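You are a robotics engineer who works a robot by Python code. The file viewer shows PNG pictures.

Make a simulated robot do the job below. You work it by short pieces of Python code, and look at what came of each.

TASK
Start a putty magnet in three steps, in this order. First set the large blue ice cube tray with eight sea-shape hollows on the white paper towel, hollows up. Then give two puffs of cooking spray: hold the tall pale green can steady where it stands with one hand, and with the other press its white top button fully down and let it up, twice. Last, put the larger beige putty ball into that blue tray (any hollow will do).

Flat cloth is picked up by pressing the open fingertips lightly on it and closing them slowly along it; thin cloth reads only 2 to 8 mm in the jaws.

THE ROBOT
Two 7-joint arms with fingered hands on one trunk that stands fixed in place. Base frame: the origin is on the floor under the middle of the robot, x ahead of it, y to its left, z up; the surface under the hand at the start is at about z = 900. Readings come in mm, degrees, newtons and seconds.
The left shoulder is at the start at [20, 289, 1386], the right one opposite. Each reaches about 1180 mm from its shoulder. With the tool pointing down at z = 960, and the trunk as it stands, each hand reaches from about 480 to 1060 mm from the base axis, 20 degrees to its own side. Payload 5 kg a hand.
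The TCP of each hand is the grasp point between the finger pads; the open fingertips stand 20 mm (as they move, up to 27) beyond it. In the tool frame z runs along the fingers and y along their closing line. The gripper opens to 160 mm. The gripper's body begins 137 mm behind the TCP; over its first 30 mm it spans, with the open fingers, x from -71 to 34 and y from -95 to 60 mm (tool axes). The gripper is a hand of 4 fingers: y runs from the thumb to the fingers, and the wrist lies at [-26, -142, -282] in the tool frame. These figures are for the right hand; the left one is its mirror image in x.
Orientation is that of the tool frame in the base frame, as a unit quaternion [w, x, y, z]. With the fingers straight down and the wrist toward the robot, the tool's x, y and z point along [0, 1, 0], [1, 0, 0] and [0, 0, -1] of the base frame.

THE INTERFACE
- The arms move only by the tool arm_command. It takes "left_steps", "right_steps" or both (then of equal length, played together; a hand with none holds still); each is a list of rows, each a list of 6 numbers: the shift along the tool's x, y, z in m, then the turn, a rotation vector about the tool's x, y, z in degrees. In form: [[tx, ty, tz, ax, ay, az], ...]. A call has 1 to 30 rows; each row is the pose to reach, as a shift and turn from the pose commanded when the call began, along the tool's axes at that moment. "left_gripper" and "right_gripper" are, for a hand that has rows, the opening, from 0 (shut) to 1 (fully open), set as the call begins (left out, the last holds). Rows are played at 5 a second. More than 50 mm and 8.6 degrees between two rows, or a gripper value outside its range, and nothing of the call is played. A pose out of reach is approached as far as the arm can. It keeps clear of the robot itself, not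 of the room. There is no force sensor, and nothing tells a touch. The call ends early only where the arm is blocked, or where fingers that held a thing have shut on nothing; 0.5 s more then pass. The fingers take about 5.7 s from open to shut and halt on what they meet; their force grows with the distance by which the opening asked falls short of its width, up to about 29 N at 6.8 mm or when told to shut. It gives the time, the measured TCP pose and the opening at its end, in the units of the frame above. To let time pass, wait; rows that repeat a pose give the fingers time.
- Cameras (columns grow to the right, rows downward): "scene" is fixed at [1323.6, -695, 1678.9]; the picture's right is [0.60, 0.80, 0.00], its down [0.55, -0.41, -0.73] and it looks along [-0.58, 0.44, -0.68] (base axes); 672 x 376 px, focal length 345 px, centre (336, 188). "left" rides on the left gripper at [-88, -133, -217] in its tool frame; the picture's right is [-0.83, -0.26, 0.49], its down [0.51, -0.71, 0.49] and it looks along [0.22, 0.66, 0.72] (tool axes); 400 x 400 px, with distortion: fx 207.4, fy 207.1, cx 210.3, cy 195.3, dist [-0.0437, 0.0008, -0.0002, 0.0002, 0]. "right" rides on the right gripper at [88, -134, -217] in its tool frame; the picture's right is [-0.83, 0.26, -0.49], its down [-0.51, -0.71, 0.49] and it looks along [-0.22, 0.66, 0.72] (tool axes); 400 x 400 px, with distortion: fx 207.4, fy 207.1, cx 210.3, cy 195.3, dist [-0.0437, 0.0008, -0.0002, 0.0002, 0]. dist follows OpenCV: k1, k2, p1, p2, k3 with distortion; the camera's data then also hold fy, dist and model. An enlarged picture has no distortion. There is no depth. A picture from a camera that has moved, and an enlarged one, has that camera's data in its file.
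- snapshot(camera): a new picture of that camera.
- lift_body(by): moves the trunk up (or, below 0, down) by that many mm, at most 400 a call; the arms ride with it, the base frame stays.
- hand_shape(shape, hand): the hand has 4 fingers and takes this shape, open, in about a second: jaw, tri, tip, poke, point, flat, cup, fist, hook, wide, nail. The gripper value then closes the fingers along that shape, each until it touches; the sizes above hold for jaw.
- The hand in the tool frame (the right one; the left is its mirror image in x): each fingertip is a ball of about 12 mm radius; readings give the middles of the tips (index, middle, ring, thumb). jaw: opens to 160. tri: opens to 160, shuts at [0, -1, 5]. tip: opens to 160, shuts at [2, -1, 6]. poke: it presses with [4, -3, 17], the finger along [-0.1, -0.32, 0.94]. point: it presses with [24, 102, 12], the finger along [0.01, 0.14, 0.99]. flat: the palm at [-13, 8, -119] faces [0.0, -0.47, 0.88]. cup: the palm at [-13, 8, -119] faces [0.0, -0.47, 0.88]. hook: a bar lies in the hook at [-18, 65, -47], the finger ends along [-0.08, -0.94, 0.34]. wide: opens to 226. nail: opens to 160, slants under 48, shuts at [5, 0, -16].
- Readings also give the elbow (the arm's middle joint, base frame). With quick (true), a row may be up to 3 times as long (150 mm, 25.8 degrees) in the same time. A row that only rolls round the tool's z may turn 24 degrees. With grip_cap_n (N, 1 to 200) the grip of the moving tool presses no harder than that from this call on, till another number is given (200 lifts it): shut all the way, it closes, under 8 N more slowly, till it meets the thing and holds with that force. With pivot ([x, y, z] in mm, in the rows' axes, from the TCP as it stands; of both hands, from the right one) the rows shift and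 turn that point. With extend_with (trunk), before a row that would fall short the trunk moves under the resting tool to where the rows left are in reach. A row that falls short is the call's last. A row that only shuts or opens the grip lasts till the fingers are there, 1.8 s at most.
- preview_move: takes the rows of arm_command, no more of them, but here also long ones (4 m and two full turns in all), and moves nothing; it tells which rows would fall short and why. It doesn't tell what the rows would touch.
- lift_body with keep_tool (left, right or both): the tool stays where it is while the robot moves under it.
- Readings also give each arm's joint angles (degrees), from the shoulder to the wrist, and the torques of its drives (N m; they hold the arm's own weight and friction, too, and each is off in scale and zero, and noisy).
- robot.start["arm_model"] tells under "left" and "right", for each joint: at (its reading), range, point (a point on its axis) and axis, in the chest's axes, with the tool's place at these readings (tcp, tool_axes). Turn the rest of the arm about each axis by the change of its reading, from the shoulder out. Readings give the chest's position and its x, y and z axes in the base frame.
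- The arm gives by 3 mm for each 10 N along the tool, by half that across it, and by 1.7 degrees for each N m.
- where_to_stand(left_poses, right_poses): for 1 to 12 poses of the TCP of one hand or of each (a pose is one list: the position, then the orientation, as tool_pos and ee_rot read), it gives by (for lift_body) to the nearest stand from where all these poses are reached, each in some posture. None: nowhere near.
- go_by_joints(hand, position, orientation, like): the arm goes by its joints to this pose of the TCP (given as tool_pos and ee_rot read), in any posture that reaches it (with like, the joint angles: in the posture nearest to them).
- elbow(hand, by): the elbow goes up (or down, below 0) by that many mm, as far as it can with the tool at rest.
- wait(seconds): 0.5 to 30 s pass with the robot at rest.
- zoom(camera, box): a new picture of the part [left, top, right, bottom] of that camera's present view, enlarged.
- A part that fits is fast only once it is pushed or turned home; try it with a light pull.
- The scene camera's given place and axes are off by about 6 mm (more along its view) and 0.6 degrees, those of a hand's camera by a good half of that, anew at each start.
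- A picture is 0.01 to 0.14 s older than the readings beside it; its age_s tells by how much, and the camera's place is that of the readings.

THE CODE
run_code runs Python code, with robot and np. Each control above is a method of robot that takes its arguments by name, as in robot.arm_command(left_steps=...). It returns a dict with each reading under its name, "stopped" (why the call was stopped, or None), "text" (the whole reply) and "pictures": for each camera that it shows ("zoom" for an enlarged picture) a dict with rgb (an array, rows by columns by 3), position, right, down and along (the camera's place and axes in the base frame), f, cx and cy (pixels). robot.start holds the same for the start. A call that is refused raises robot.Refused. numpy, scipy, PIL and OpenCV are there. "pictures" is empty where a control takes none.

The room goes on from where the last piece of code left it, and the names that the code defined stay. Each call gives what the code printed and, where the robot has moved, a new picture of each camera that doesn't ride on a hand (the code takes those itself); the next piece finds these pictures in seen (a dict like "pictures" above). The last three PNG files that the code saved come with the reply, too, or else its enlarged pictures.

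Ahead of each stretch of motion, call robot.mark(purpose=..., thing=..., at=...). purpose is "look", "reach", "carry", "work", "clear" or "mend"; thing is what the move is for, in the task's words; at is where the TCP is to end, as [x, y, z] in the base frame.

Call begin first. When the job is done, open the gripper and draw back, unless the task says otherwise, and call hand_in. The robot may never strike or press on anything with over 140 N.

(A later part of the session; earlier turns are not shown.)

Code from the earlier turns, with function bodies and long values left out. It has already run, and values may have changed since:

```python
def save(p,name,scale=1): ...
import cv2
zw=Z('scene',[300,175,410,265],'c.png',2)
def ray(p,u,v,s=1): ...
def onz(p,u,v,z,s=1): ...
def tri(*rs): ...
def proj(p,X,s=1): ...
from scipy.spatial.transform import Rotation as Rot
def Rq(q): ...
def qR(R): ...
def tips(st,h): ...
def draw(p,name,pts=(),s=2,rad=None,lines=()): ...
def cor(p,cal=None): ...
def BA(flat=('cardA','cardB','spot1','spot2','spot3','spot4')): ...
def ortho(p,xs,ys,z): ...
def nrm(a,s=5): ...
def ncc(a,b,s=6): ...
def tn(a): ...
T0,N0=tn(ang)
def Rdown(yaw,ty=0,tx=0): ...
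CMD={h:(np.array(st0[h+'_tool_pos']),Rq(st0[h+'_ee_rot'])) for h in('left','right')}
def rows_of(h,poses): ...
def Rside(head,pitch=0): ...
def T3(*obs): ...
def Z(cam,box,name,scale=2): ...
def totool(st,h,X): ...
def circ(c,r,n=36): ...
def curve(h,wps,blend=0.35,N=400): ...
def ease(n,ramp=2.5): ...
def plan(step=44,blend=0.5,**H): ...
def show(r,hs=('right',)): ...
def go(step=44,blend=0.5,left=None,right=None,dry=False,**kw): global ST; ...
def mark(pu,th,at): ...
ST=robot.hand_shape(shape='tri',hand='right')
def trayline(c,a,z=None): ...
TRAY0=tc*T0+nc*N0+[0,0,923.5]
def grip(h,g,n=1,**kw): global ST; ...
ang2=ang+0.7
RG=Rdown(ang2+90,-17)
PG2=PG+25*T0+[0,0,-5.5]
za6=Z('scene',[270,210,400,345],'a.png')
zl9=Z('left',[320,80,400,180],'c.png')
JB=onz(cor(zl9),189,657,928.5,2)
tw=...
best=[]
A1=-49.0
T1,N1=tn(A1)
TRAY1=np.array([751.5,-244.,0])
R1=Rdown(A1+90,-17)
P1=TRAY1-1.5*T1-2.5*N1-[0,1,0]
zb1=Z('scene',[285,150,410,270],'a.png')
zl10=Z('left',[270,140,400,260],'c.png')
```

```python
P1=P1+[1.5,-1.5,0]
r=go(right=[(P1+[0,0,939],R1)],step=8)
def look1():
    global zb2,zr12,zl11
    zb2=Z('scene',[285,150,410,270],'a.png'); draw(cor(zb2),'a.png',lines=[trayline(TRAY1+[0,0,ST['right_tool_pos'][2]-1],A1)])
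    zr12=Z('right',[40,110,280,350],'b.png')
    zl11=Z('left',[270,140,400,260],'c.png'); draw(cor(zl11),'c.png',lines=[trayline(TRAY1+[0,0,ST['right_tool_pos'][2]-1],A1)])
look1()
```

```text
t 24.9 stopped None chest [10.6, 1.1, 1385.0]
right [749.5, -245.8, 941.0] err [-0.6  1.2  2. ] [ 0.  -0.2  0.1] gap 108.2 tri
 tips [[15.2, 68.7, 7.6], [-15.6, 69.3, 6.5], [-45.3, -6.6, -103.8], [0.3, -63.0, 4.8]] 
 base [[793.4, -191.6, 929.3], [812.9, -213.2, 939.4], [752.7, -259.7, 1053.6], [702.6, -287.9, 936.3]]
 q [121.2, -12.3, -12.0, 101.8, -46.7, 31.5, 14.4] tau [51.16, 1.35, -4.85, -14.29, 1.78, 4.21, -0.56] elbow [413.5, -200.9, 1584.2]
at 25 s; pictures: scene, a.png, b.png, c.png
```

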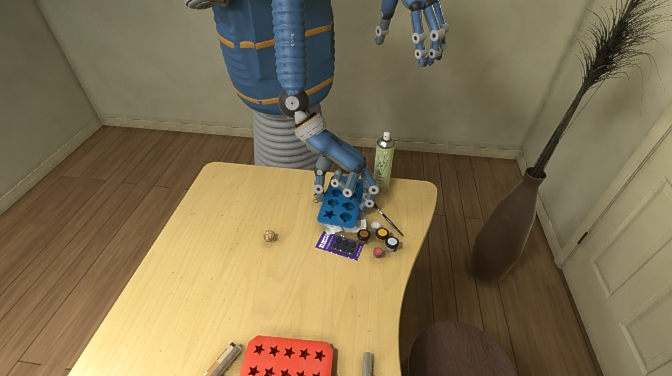

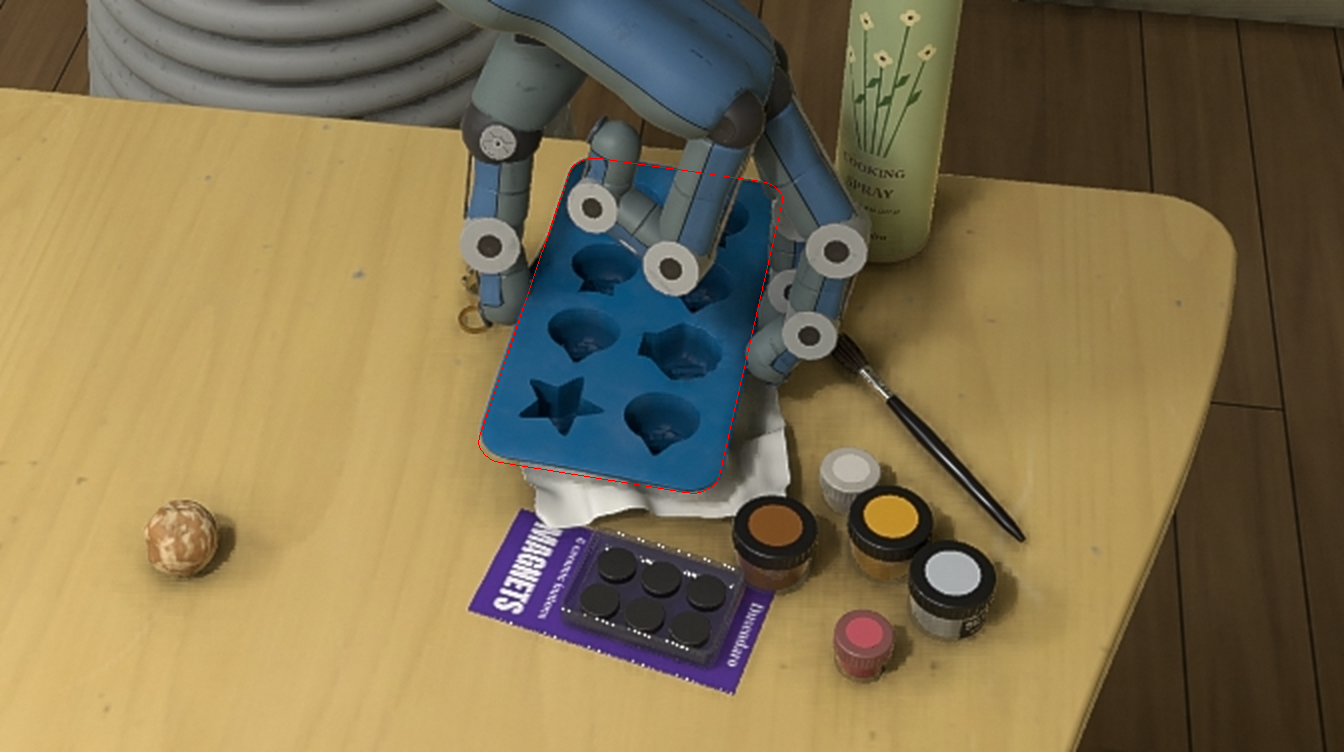

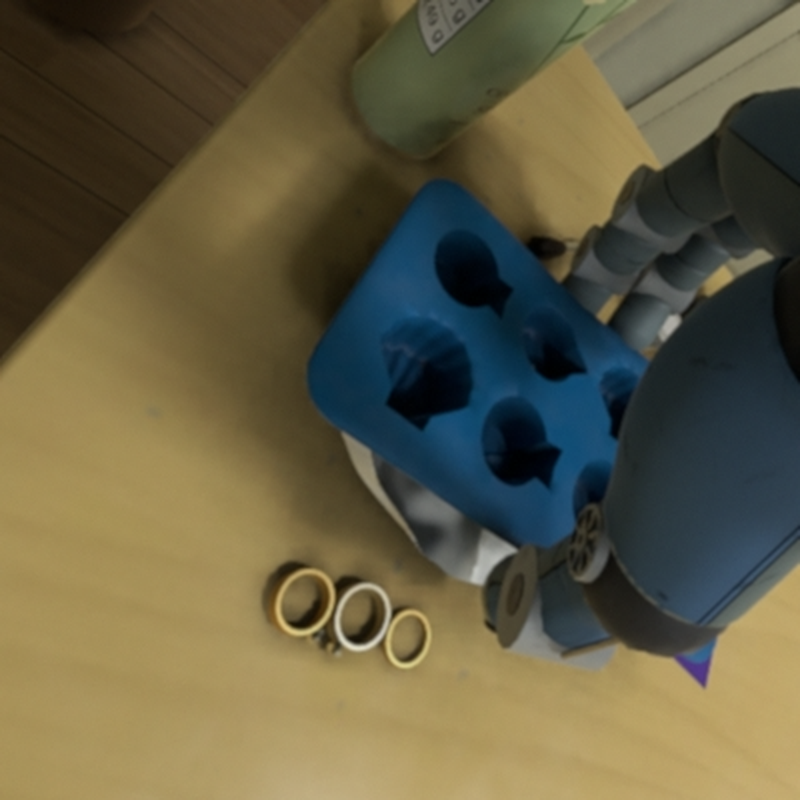

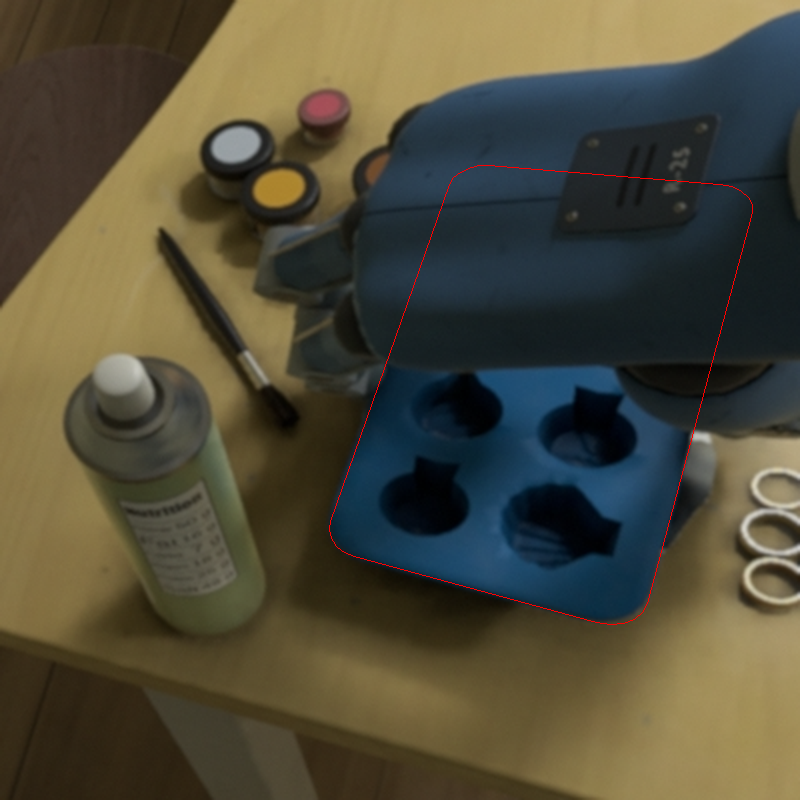

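```python
r=go(right=[(P1+[0,0,926.5],R1)],step=5)
look1()
```

```text
t 26.1 stopped None chest [10.7, 1.2, 1385.0]
right [751.1, -245.5, 928.7] err [1.  1.5 2.2] [ 0.  -0.2  0.1] gap 108.2 tri
 tips [[15.2, 68.7, 7.6], [-15.6, 69.3, 6.5], [-45.3, -6.6, -103.8], [0.3, -63.0, 4.8]] 
 base [[795.0, -191.3, 917.0], [814.5, -212.9, 927.1], [754.3, -259.4, 1041.3], [704.2, -287.6, 924.0]]
 q [119.7, -12.6, -12.4, 101.2, -45.4, 32.2, 13.6] tau [50.19, 0.32, -4.29, -11.55, 1.83, 4.27, -0.47] elbow [416.7, -199.0, 1573.0]
at 26 s; pictures: scene, a.png, b.png, c.png
```

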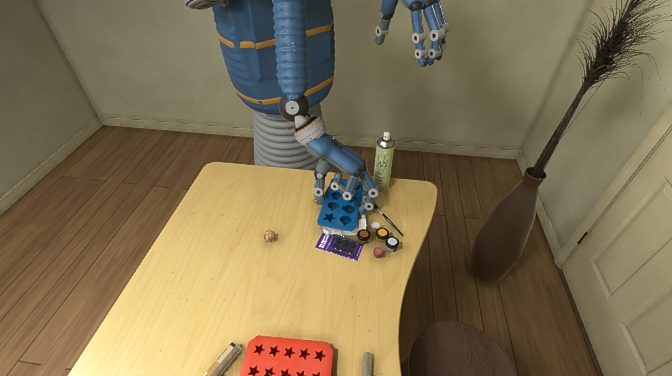

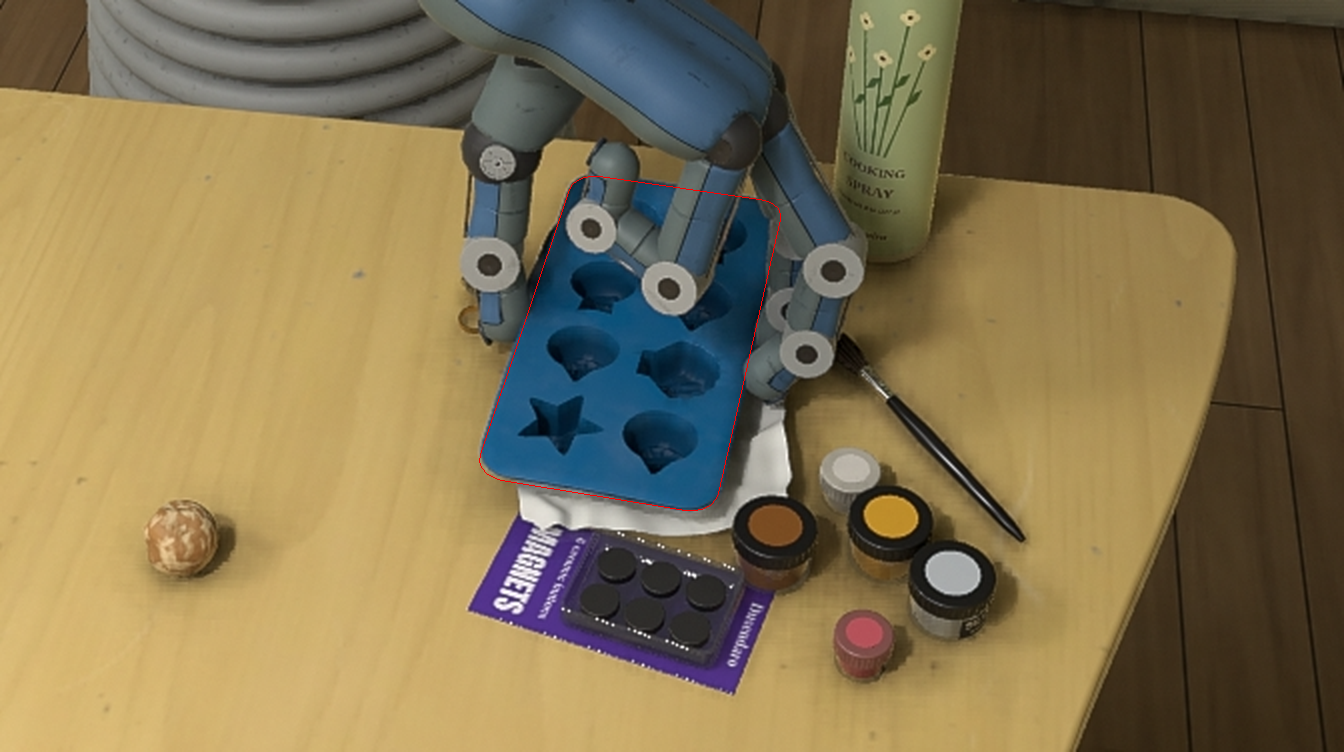

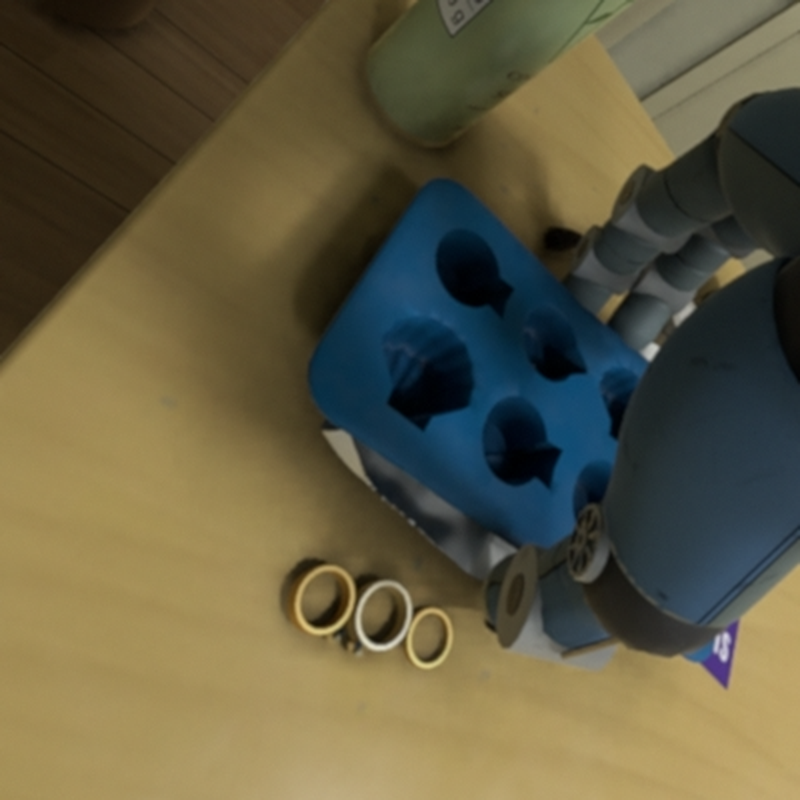

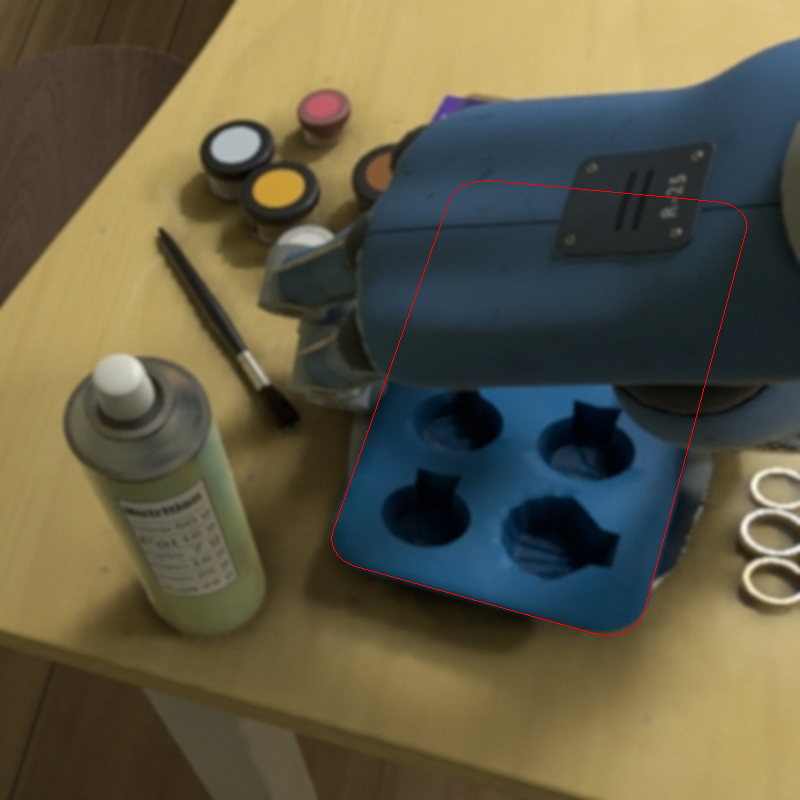

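```python
mark('clear','large blue ice cube tray',P1+[0,0,1040])
grip('right',0.82)
r=go(right=[(P1+[0,0,1040],R1)],step=25)
zb3=Z('scene',[285,150,410,270],'a.png'); draw(cor(zb3),'a.png',lines=[trayline(TRAY1+[0,0,927],A1)])
zr13=Z('right',[40,110,280,350],'b.png')
zl12=Z('left',[270,140,400,260],'c.png'); draw(cor(zl12),'c.png',lines=[trayline(TRAY1+[0,0,927],A1)])
```

```text
t 27.7 stopped None chest [10.6, 1.2, 1385.0]
right [750.0, -245.5, 929.4] err [-0.1  1.5  2.9] [ 0.  -0.2  0.1] gap 134.1 tri
 tips [[15.3, 78.0, 7.7], [-15.4, 78.1, 5.6], [-44.4, -11.5, -87.1], [0.5, -79.7, 5.4]] 
 base [[800.9, -185.1, 917.5], [819.8, -206.8, 928.6], [752.2, -265.6, 1025.7], [690.5, -298.5, 924.1]]
 q [119.7, -12.5, -12.3, 101.1, -45.5, 32.1, 13.7] tau [51.17, 0.9, -5.16, -12.33, 1.91, 3.97, -0.41] elbow [417.6, -198.2, 1572.5]
t 29.7 stopped None chest [10.2, 1.0, 1384.9]
right [750.2, -245.4, 1041.1] err [0.1 1.6 1.1] [ 0.  -0.2  0.1] gap 134.1 tri
 tips [[15.3, 78.0, 7.7], [-15.4, 78.1, 5.6], [-44.4, -11.5, -87.1], [0.5, -79.7, 5.4]] 
 base [[801.1, -185.0, 1029.2], [820.0, -206.7, 1040.3], [752.4, -265.5, 1137.4], [690.7, -298.4, 1035.8]]
 q [133.3, -7.7, -7.3, 105.3, -59.1, 23.7, 21.9] tau [49.14, 1.7, -0.6, -16.04, 1.32, 3.45, -0.39] elbow [364.6, -234.8, 1666.4]
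at 30 s; pictures: scene, a.png, b.png, c.png
```

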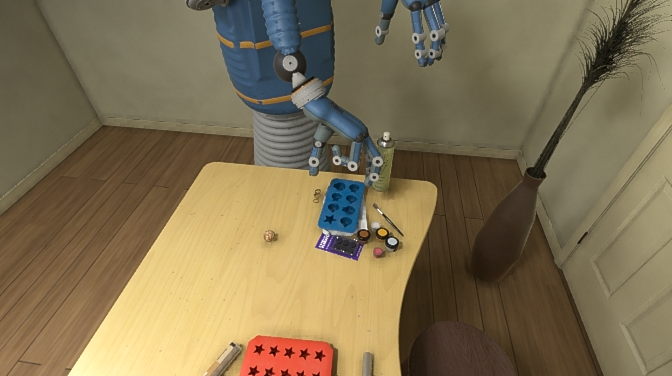

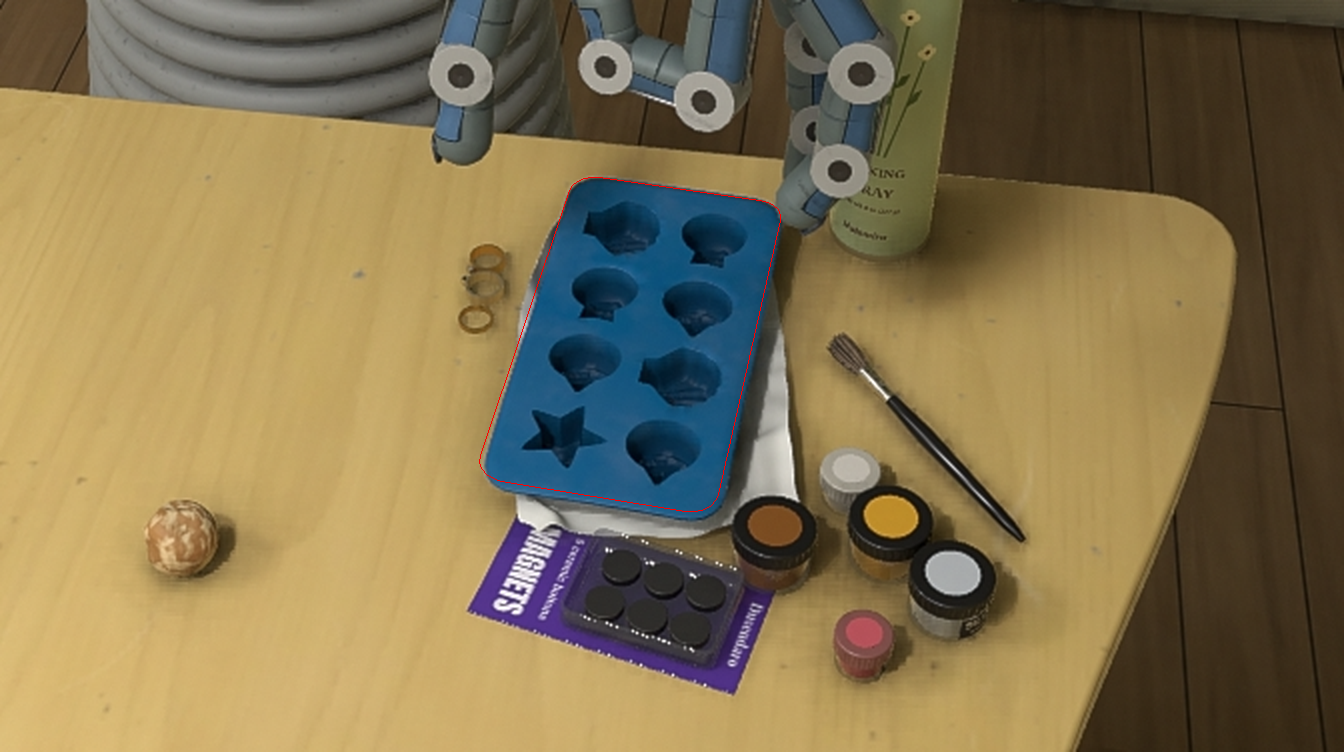

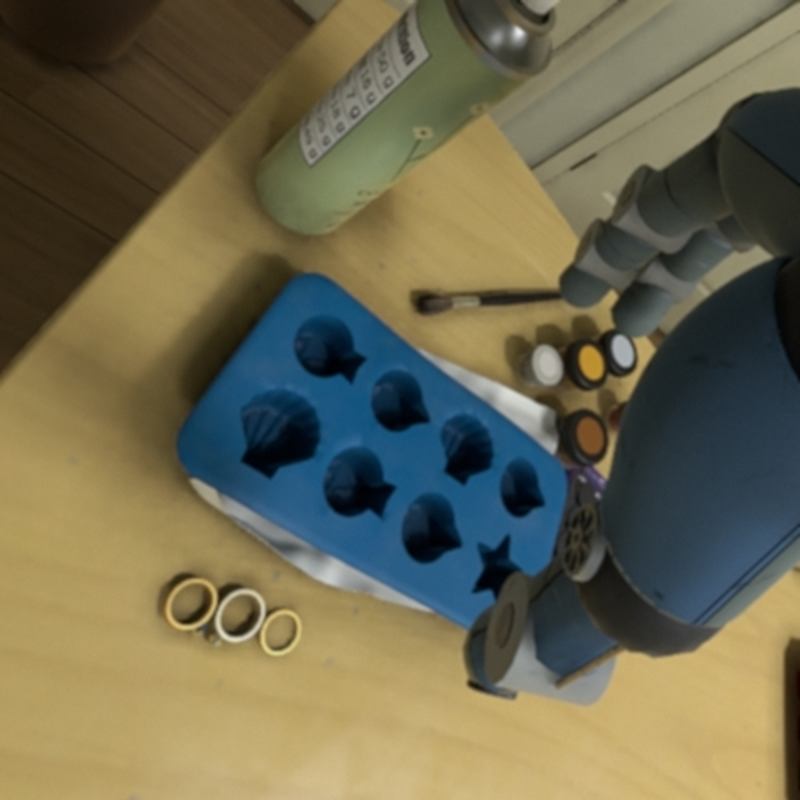

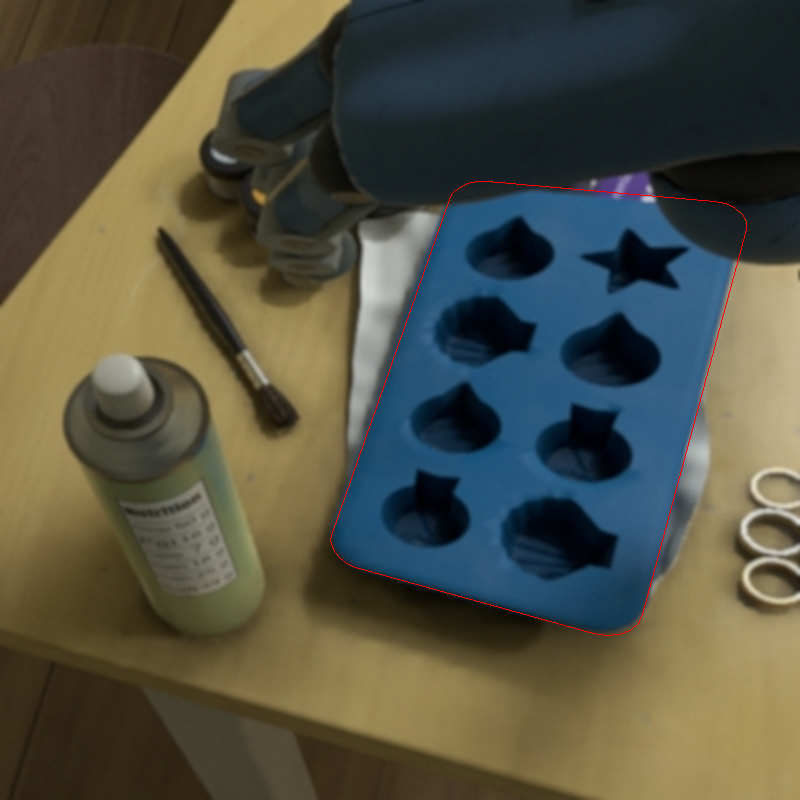

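```python
zt2=Z('scene',[305,172,380,238],'a.png')
CAN=np.array([748.5,-81.,1015]); RL=Rside(-55); PL=CAN-2*RL[:,2]
fd=np.array([-0.1,-0.32,0.94]); fd/=np.linalg.norm(fd)
ax=np.cross(fd,[0,0,1]); Ral=Rot.from_rotvec(ax/np.linalg.norm(ax)*np.arccos(fd[2])).as_matrix()
RP=Rdown(35)@Ral; print(RP@fd*100, RP@[-26,-142,-282])
PRE=np.array([725,-205,1170.])
pl=go(left=[(PL-105*RL[:,2]+[0,0,8],RL),(PL,RL)],right=[(PRE,RP)],step=40,blend=0.6,dry=True)
for (p,R),(p2,R2) in zip(pl['left'],pl['right']):
    tp=p+np.array([[-11,62,6],[48,62,0],[0,-64,5],[-11,92,6],[48,92,0],[0,-92,5]])@R.T
    tp2=p2+np.array([[15,78,7],[29,68,-58]])@R2.T
    print(p,np.linalg.norm(tp[:,:2]-CAN[:2],axis=1).min().round(),np.linalg.norm(tp2[:,:2]-CAN[:2],axis=1).min().round(),'wristL',p+R@[26,-142,-282],'cams',np.linalg.norm(p+R@[-88,-133,-217]-p2-R2@[88,-134,-217]).round())
```

```text
[  -0.   -0. -100.] [-154.2 -171.2  217.5]
19 rows every row is in reach
left fingertips at the last pose, as now bent (base frame): [[823.0, -31.0, 1027.0], [825.0, -31.0, 997.0], [822.0, -26.0, 968.0], [672.0, -135.0, 1016.0]]
right fingertips at the last pose, as now bent (base frame): [[778.0, -148.0, 1192.0], [795.0, -173.0, 1190.0], [724.0, -269.0, 1246.0], [662.0, -245.0, 1142.0]]
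[ 643.8   50.4 1284.4] 122.0 90.0 wristL [ 499.    83.1 1564.3] cams 341.0
[ 646.    48.2 1271.3] 121.0 90.0 wristL [ 494.4   96.6 1545.2] cams 334.0
[ 649.1   45.  1252.6] 121.0 88.0 wristL [ 487.1  115.5 1515.6] cams 326.0
[ 652.2   41.9 1233.9] 121.0 87.0 wristL [ 479.1  133.6 1482.9] cams 320.0
[ 655.3   38.8 1215.2] 121.0 86.0 wristL [ 470.6  150.2 1447.2] cams 317.0
[ 658.4   35.7 1196.5] 120.0 85.0 wristL [ 461.8  164.9 1408.6] cams 316.0
[ 661.5   32.5 1177.8] 119.0 84.0 wristL [ 453.   177.1 1367.5] cams 318.0
[ 664.6   29.4 1159.1] 119.0 84.0 wristL [ 444.4  186.4 1324.2] cams 322.0
[ 667.7   26.3 1140.4] 119.0 83.0 wristL [ 436.4  192.4 1279.2] cams 329.0
[ 670.8   23.2 1121.7] 119.0 82.0 wristL [ 429.1  194.9 1233.2] cams 340.0
[ 673.9   20.  1103. ] 119.0 82.0 wristL [ 422.7  194.  1186.8] cams 352.0
[ 677.    16.9 1084.3] 119.0 81.0 wristL [ 417.5  189.7 1140.6] cams 368.0
[ 680.1   13.8 1065.6] 119.0 81.0 wristL [ 413.5  182.4 1095.2] cams 385.0
[ 683.5   10.1 1047.2] 118.0 81.0 wristL [ 411.2  171.9 1051.8] cams 403.0
[ 691.6   -0.5 1032.6] 110.0 80.0 wristL [ 415.8  154.8 1019.4] cams 411.0
[ 705.5  -19.8 1022.9] 92.0 79.0 wristL [427.9 131.1 999.7] cams 406.0
[ 725.2  -47.8 1017.9] 71.0 77.0 wristL [447.2 101.8 991.9] cams 390.0
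[ 740.7  -69.9 1015.9] 62.0 76.0 wristL [462.6  79.7 989.9] cams 376.0
[ 747.4  -79.4 1015. ] 62.0 75.0 wristL [469.3  70.2 989. ] cams 371.0
at 30 s; pictures: scene, a.png
```

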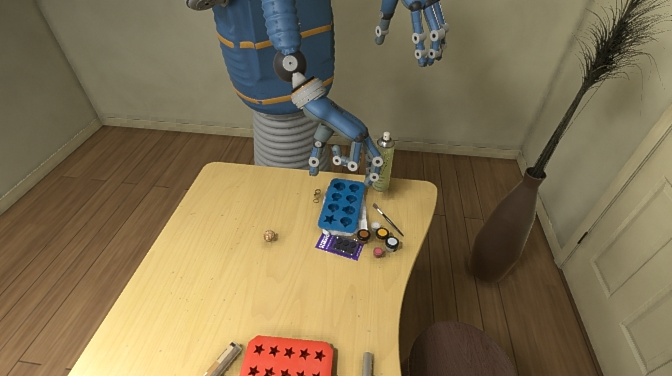

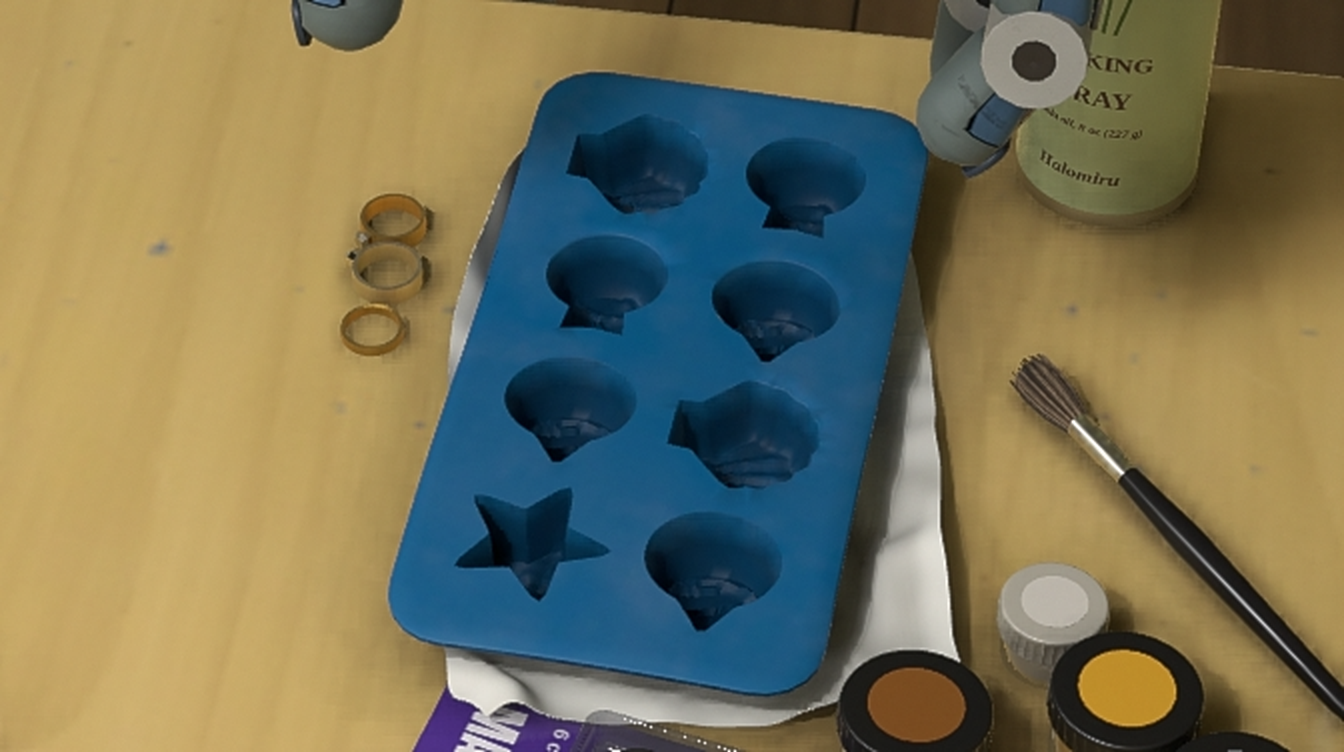

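```python
mark('reach','tall pale green can',PL)
r=go(left=[(PL-105*RL[:,2]+[0,0,8],RL),(PL,RL)],right=[(PRE,RP)],step=34,blend=0.6,left_gripper=0.58)
LC=[circ([748.5,-81,901],26),circ([748.5,-81,1077],26.5),circ([748.5,-81,1110],9.5)]
zc2=Z('scene',[335,110,435,200],'a.png'); draw(cor(zc2),'a.png',tips(ST,'left'),rad=12,lines=LC)
zl13=Z('left',[150,110,390,350],'b.png'); draw(cor(zl13),'b.png',tips(ST,'left'),rad=12,lines=LC)
zr14=Z('right',[20,40,260,280],'c.png'); draw(cor(zr14),'c.png',tips(ST,'left'),rad=12,lines=LC)
print(totool(ST,'left',CAN))
```

```text
t 35.5 stopped None chest [11.1, -2.1, 1384.6]
left [746.7, -76.9, 1014.9] err [-0.7  2.5 -0.1] [-0.1  0.1 -0.1] gap 93.4 jaw
 tips [[-9.8, 58.5, 7.4], [18.8, 58.8, 6.2], [47.9, 59.4, 0.4], [0.4, -60.1, 5.9]] 
 base [[798.8, -49.3, 1024.6], [798.3, -48.1, 996.0], [795.4, -43.0, 966.9], [700.9, -116.3, 1014.6]]
 q [67.7, 21.3, 64.3, 95.9, -38.5, 71.9, 30.8] tau [29.16, -5.74, 21.29, 9.04, -3.21, 1.92, -0.32] elbow [409.5, 421.6, 1211.0]
right [722.7, -203.4, 1172.9] err [-2.3  1.6  2.9] [-0.1  0.1 -0.1] gap 134.1 tri
 tips [[15.3, 78.0, 7.7], [-15.4, 78.1, 5.6], [-44.4, -11.5, -87.1], [0.5, -79.7, 5.4]] 
 base [[776.4, -147.6, 1192.4], [794.1, -172.8, 1191.3], [721.8, -268.6, 1246.7], [661.1, -243.9, 1142.2]]
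 q [144.4, 13.8, -0.8, 110.8, -78.2, 31.6, 41.8] tau [45.19, -5.53, 8.62, -15.26, 1.75, 4.95, -0.53] elbow [299.0, -396.4, 1721.3]
[-0.1 -0.9  4.4]
at 35 s; pictures: scene, a.png, b.png, c.png
```

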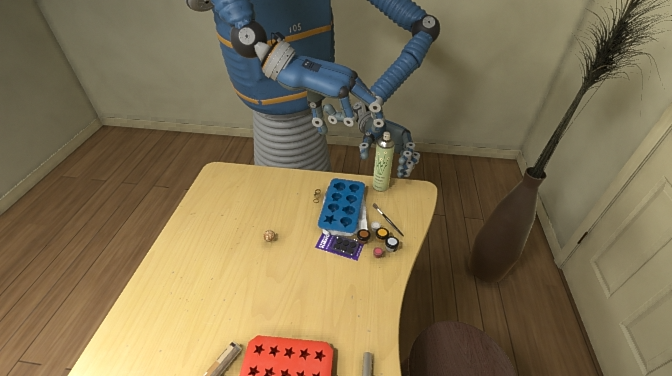

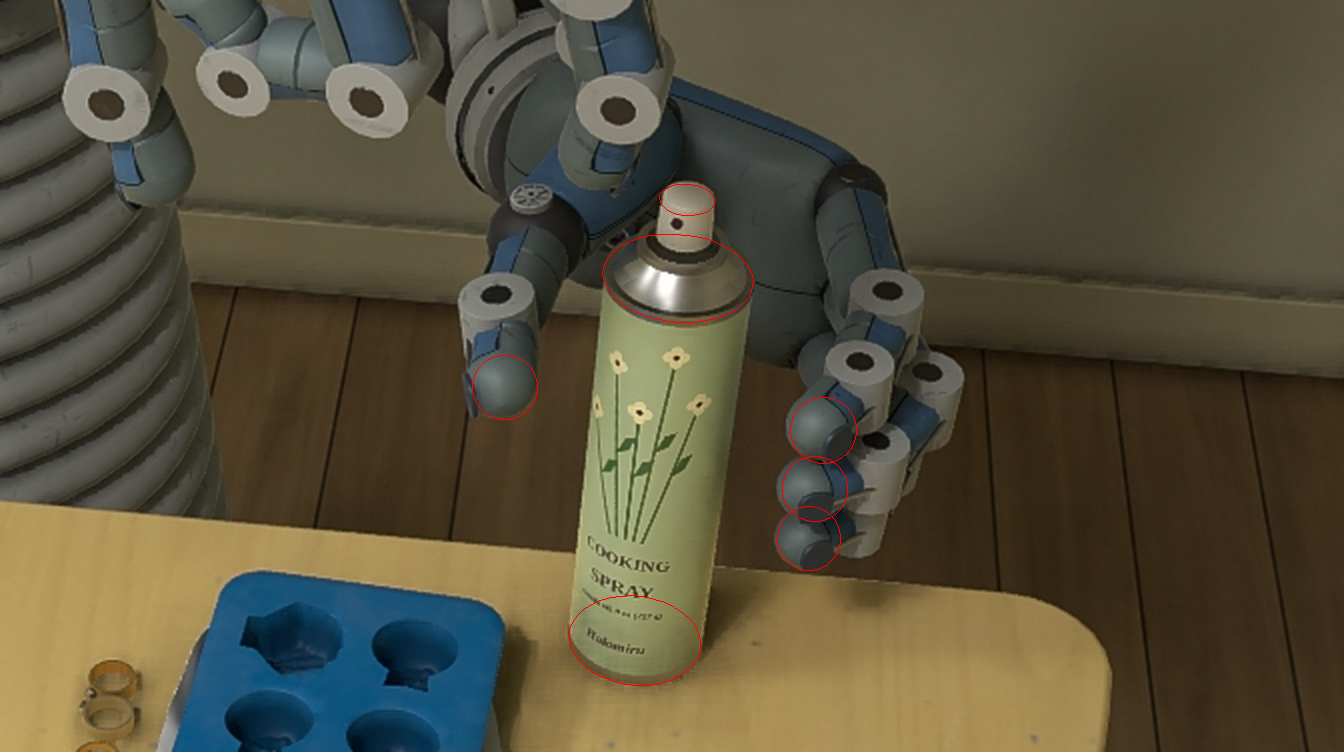

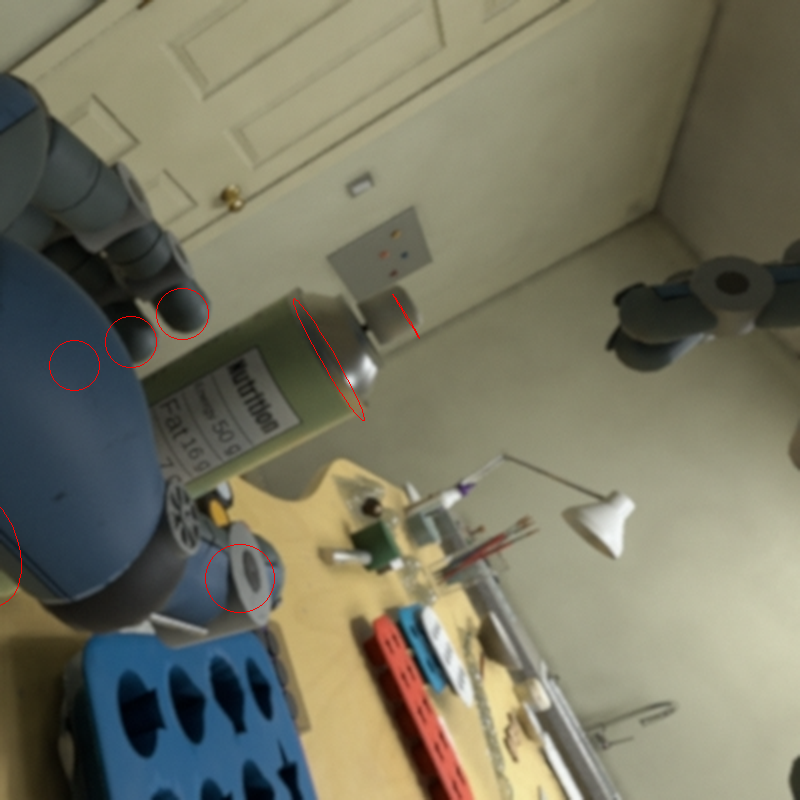

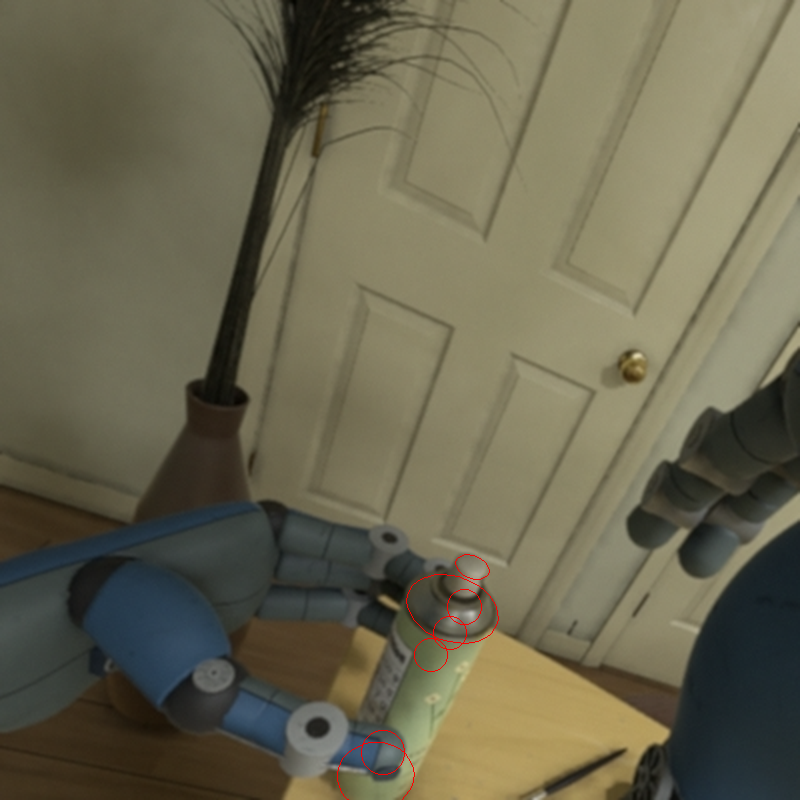

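```python
grip('left',0.0,grip_cap_n=15)
mark('reach','white top button',[748.5,-81,1135])
ST=robot.hand_shape(shape='poke',hand='right'); show(ST)
zc3=Z('scene',[315,90,435,200],'a.png'); draw(cor(zc3),'a.png',list(tips(ST,'left'))+list(tips(ST,'right')),rad=12,lines=LC)
BB=[235,175,295,235]
zl14=Z('left',BB,'b.png'); draw(cor(zl14),'b.png',lines=LC)
zl15=Z('left',[260,270,370,400],'c.png')
```

```text
t 37.8 stopped None chest [11.2, -2.2, 1384.5]
left [746.8, -77.3, 1015.0] err [-0.6  2.1  0. ] [-0.2  0.1  0. ] gap 47.4 jaw
 tips [[-10.0, 34.3, 6.4], [19.7, 35.0, 5.9], [47.7, 35.0, -0.8], [-0.8, -38.9, 4.6]] 
 base [[778.5, -62.8, 1025.0], [778.8, -61.9, 995.3], [774.9, -56.4, 967.3], [717.6, -103.5, 1015.8]]
 q [67.7, 21.3, 64.2, 95.9, -38.7, 71.9, 30.8] tau [28.9, -6.04, 21.32, 8.89, -3.17, 2.06, -0.22] elbow [409.5, 421.6, 1211.0]
t 39.4 stopped None chest [11.0, -2.2, 1384.5]
right [722.5, -203.8, 1173.2] err [-2.5  1.2  3.2] [ 0.1 -0.1 -0.3] gap 0.2 poke
 tips [[5.4, 6.2, 7.2], [-15.6, -4.7, -67.4], [-44.8, -10.4, -77.8], [18.5, -1.3, -58.3]] 
 base [[725.7, -194.3, 1168.9], [714.2, -236.5, 1233.8], [724.7, -265.8, 1238.9], [698.7, -204.9, 1229.5]]
 q [144.5, 13.6, -0.9, 110.9, -78.2, 31.4, 41.9] tau [44.01, -4.98, 10.38, -16.66, 1.64, 5.04, -0.56] elbow [301.8, -396.2, 1720.4]
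at 39 s; pictures: scene, a.png, b.png, c.png
```

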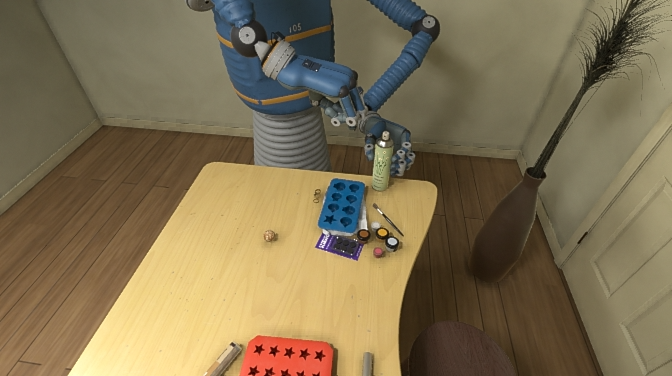

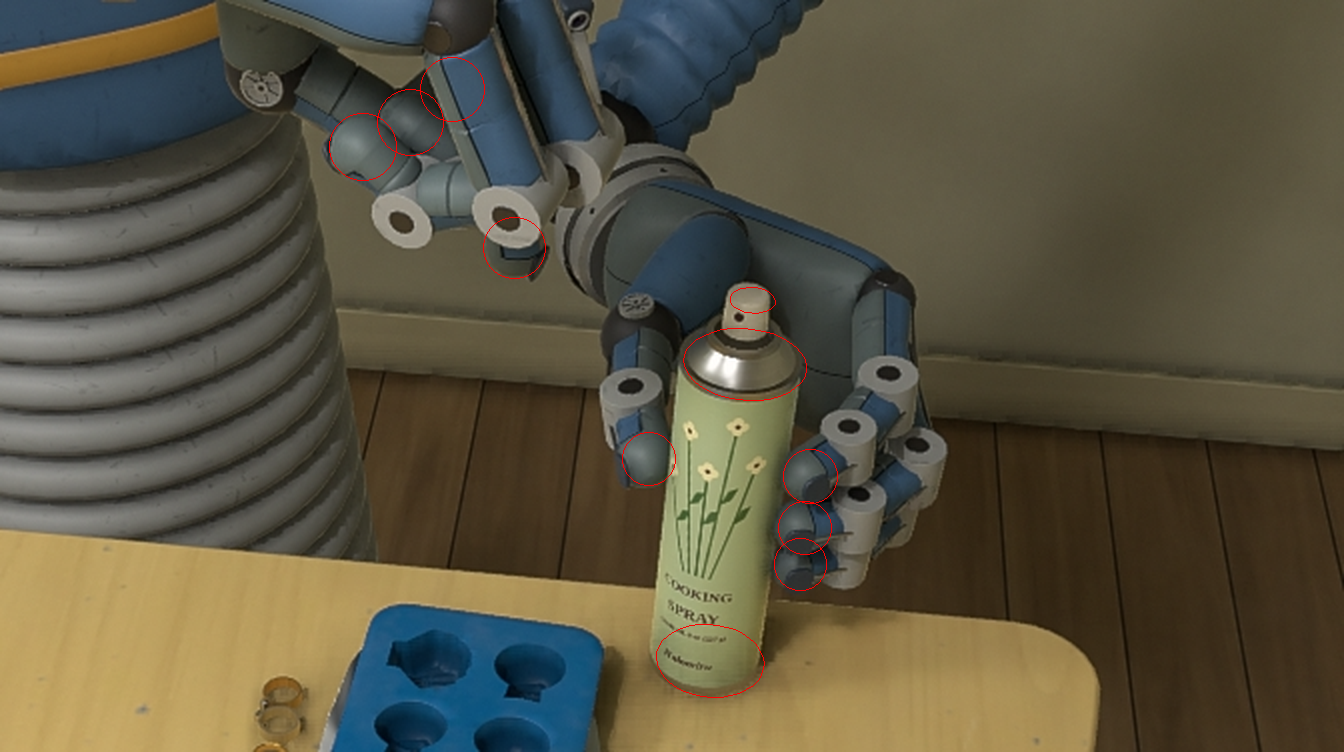

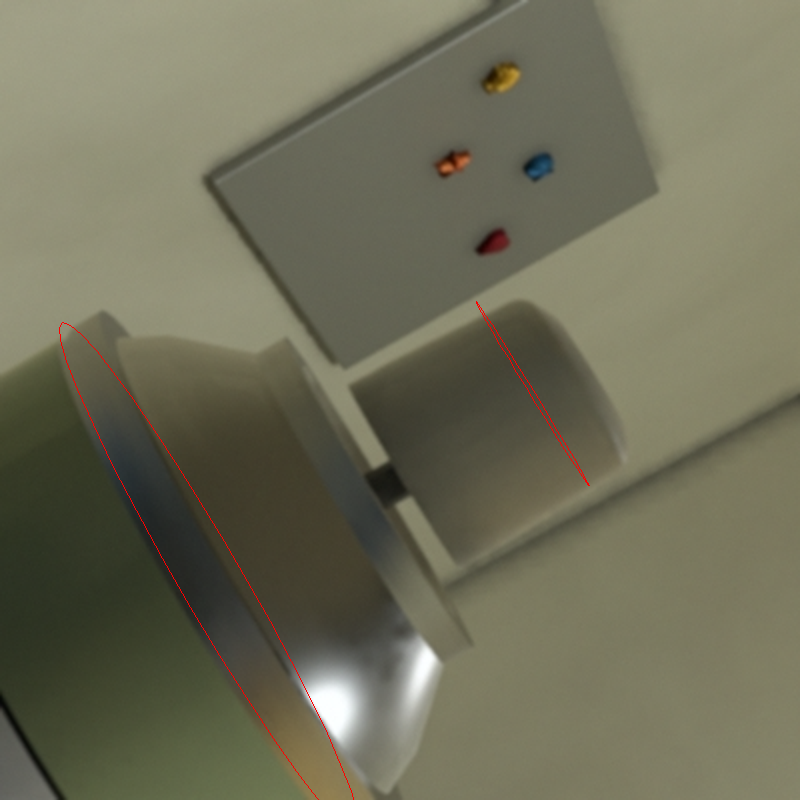

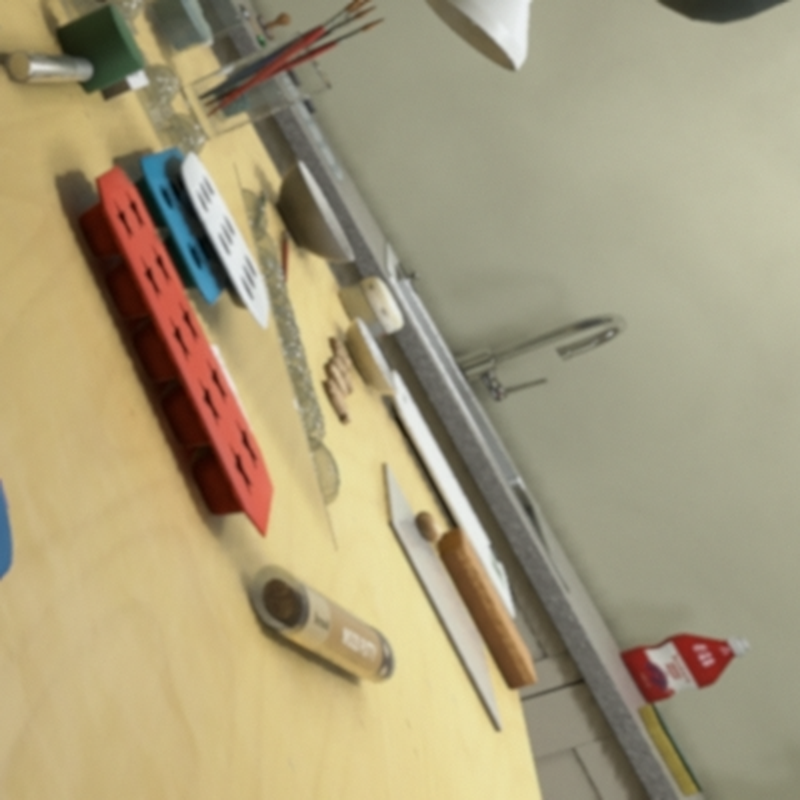

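```python
X=onz(cor(zl15),428,526,914,2); q=cor(zl15); print('far ball',X,'dia',np.linalg.norm(ray(q,420,512,2)[1]-ray(q,436,541,2)[1])*np.linalg.norm(X-q['position']))
BT,e=T3((zc3,748,294),(zl14,585,379)); print(BT,e)
tipo=np.array(ST['right_fingertips'][0]); err=np.array(ST['right_tool_pos'])-CMD['right'][0]
PH=BT+[0,0,12+12]-RP@tipo-err*[0.7,1,1]
mark('reach','white top button',PH)
r=go(right=[(PH+[0,0,22],RP),(PH,RP)],step=26,blend=0.9)
def look2():
    global zc4,zl16,zr15
    zc4=Z('scene',[360,110,410,155],'a.png'); draw(cor(zc4),'a.png',tips(ST,'right')[:1],rad=12)
    zl16=Z('left',[240,165,320,245],'b.png'); draw(cor(zl16),'b.png',tips(ST,'right')[:1],rad=12)
    zr15=Z('right',[160,190,260,290],'c.png'); draw(cor(zr15),'c.png',tips(ST,'right')[:1],rad=12)
look2()
```

```text
far ball [ 1349.8 -1334.1   914. ] dia 23.579805251783892
[ 748.   -82.8 1114.2] [0.8, 0.8]
t 42.0 stopped None chest [11.0, -0.1, 1384.0]
right [745.8, -92.1, 1140.3] err [-0.8  1.4  1.1] [-0.1  0.1 -0.1] gap 0.2 poke
 tips [[5.5, 2.8, 5.6], [-15.7, -4.9, -72.7], [-45.2, -10.9, -86.9], [10.5, -4.4, -63.8]] 
 base [[745.9, -84.7, 1136.5], [736.2, -126.8, 1205.5], [745.8, -157.5, 1214.0], [723.1, -103.1, 1200.0]]
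 q [138.7, 3.0, 5.7, 108.0, -60.2, 31.0, 34.6] tau [45.96, 1.61, 6.32, -17.0, 1.34, 4.98, -0.61] elbow [340.6, -308.2, 1699.4]
at 42 s; pictures: scene, a.png, b.png, c.png
```

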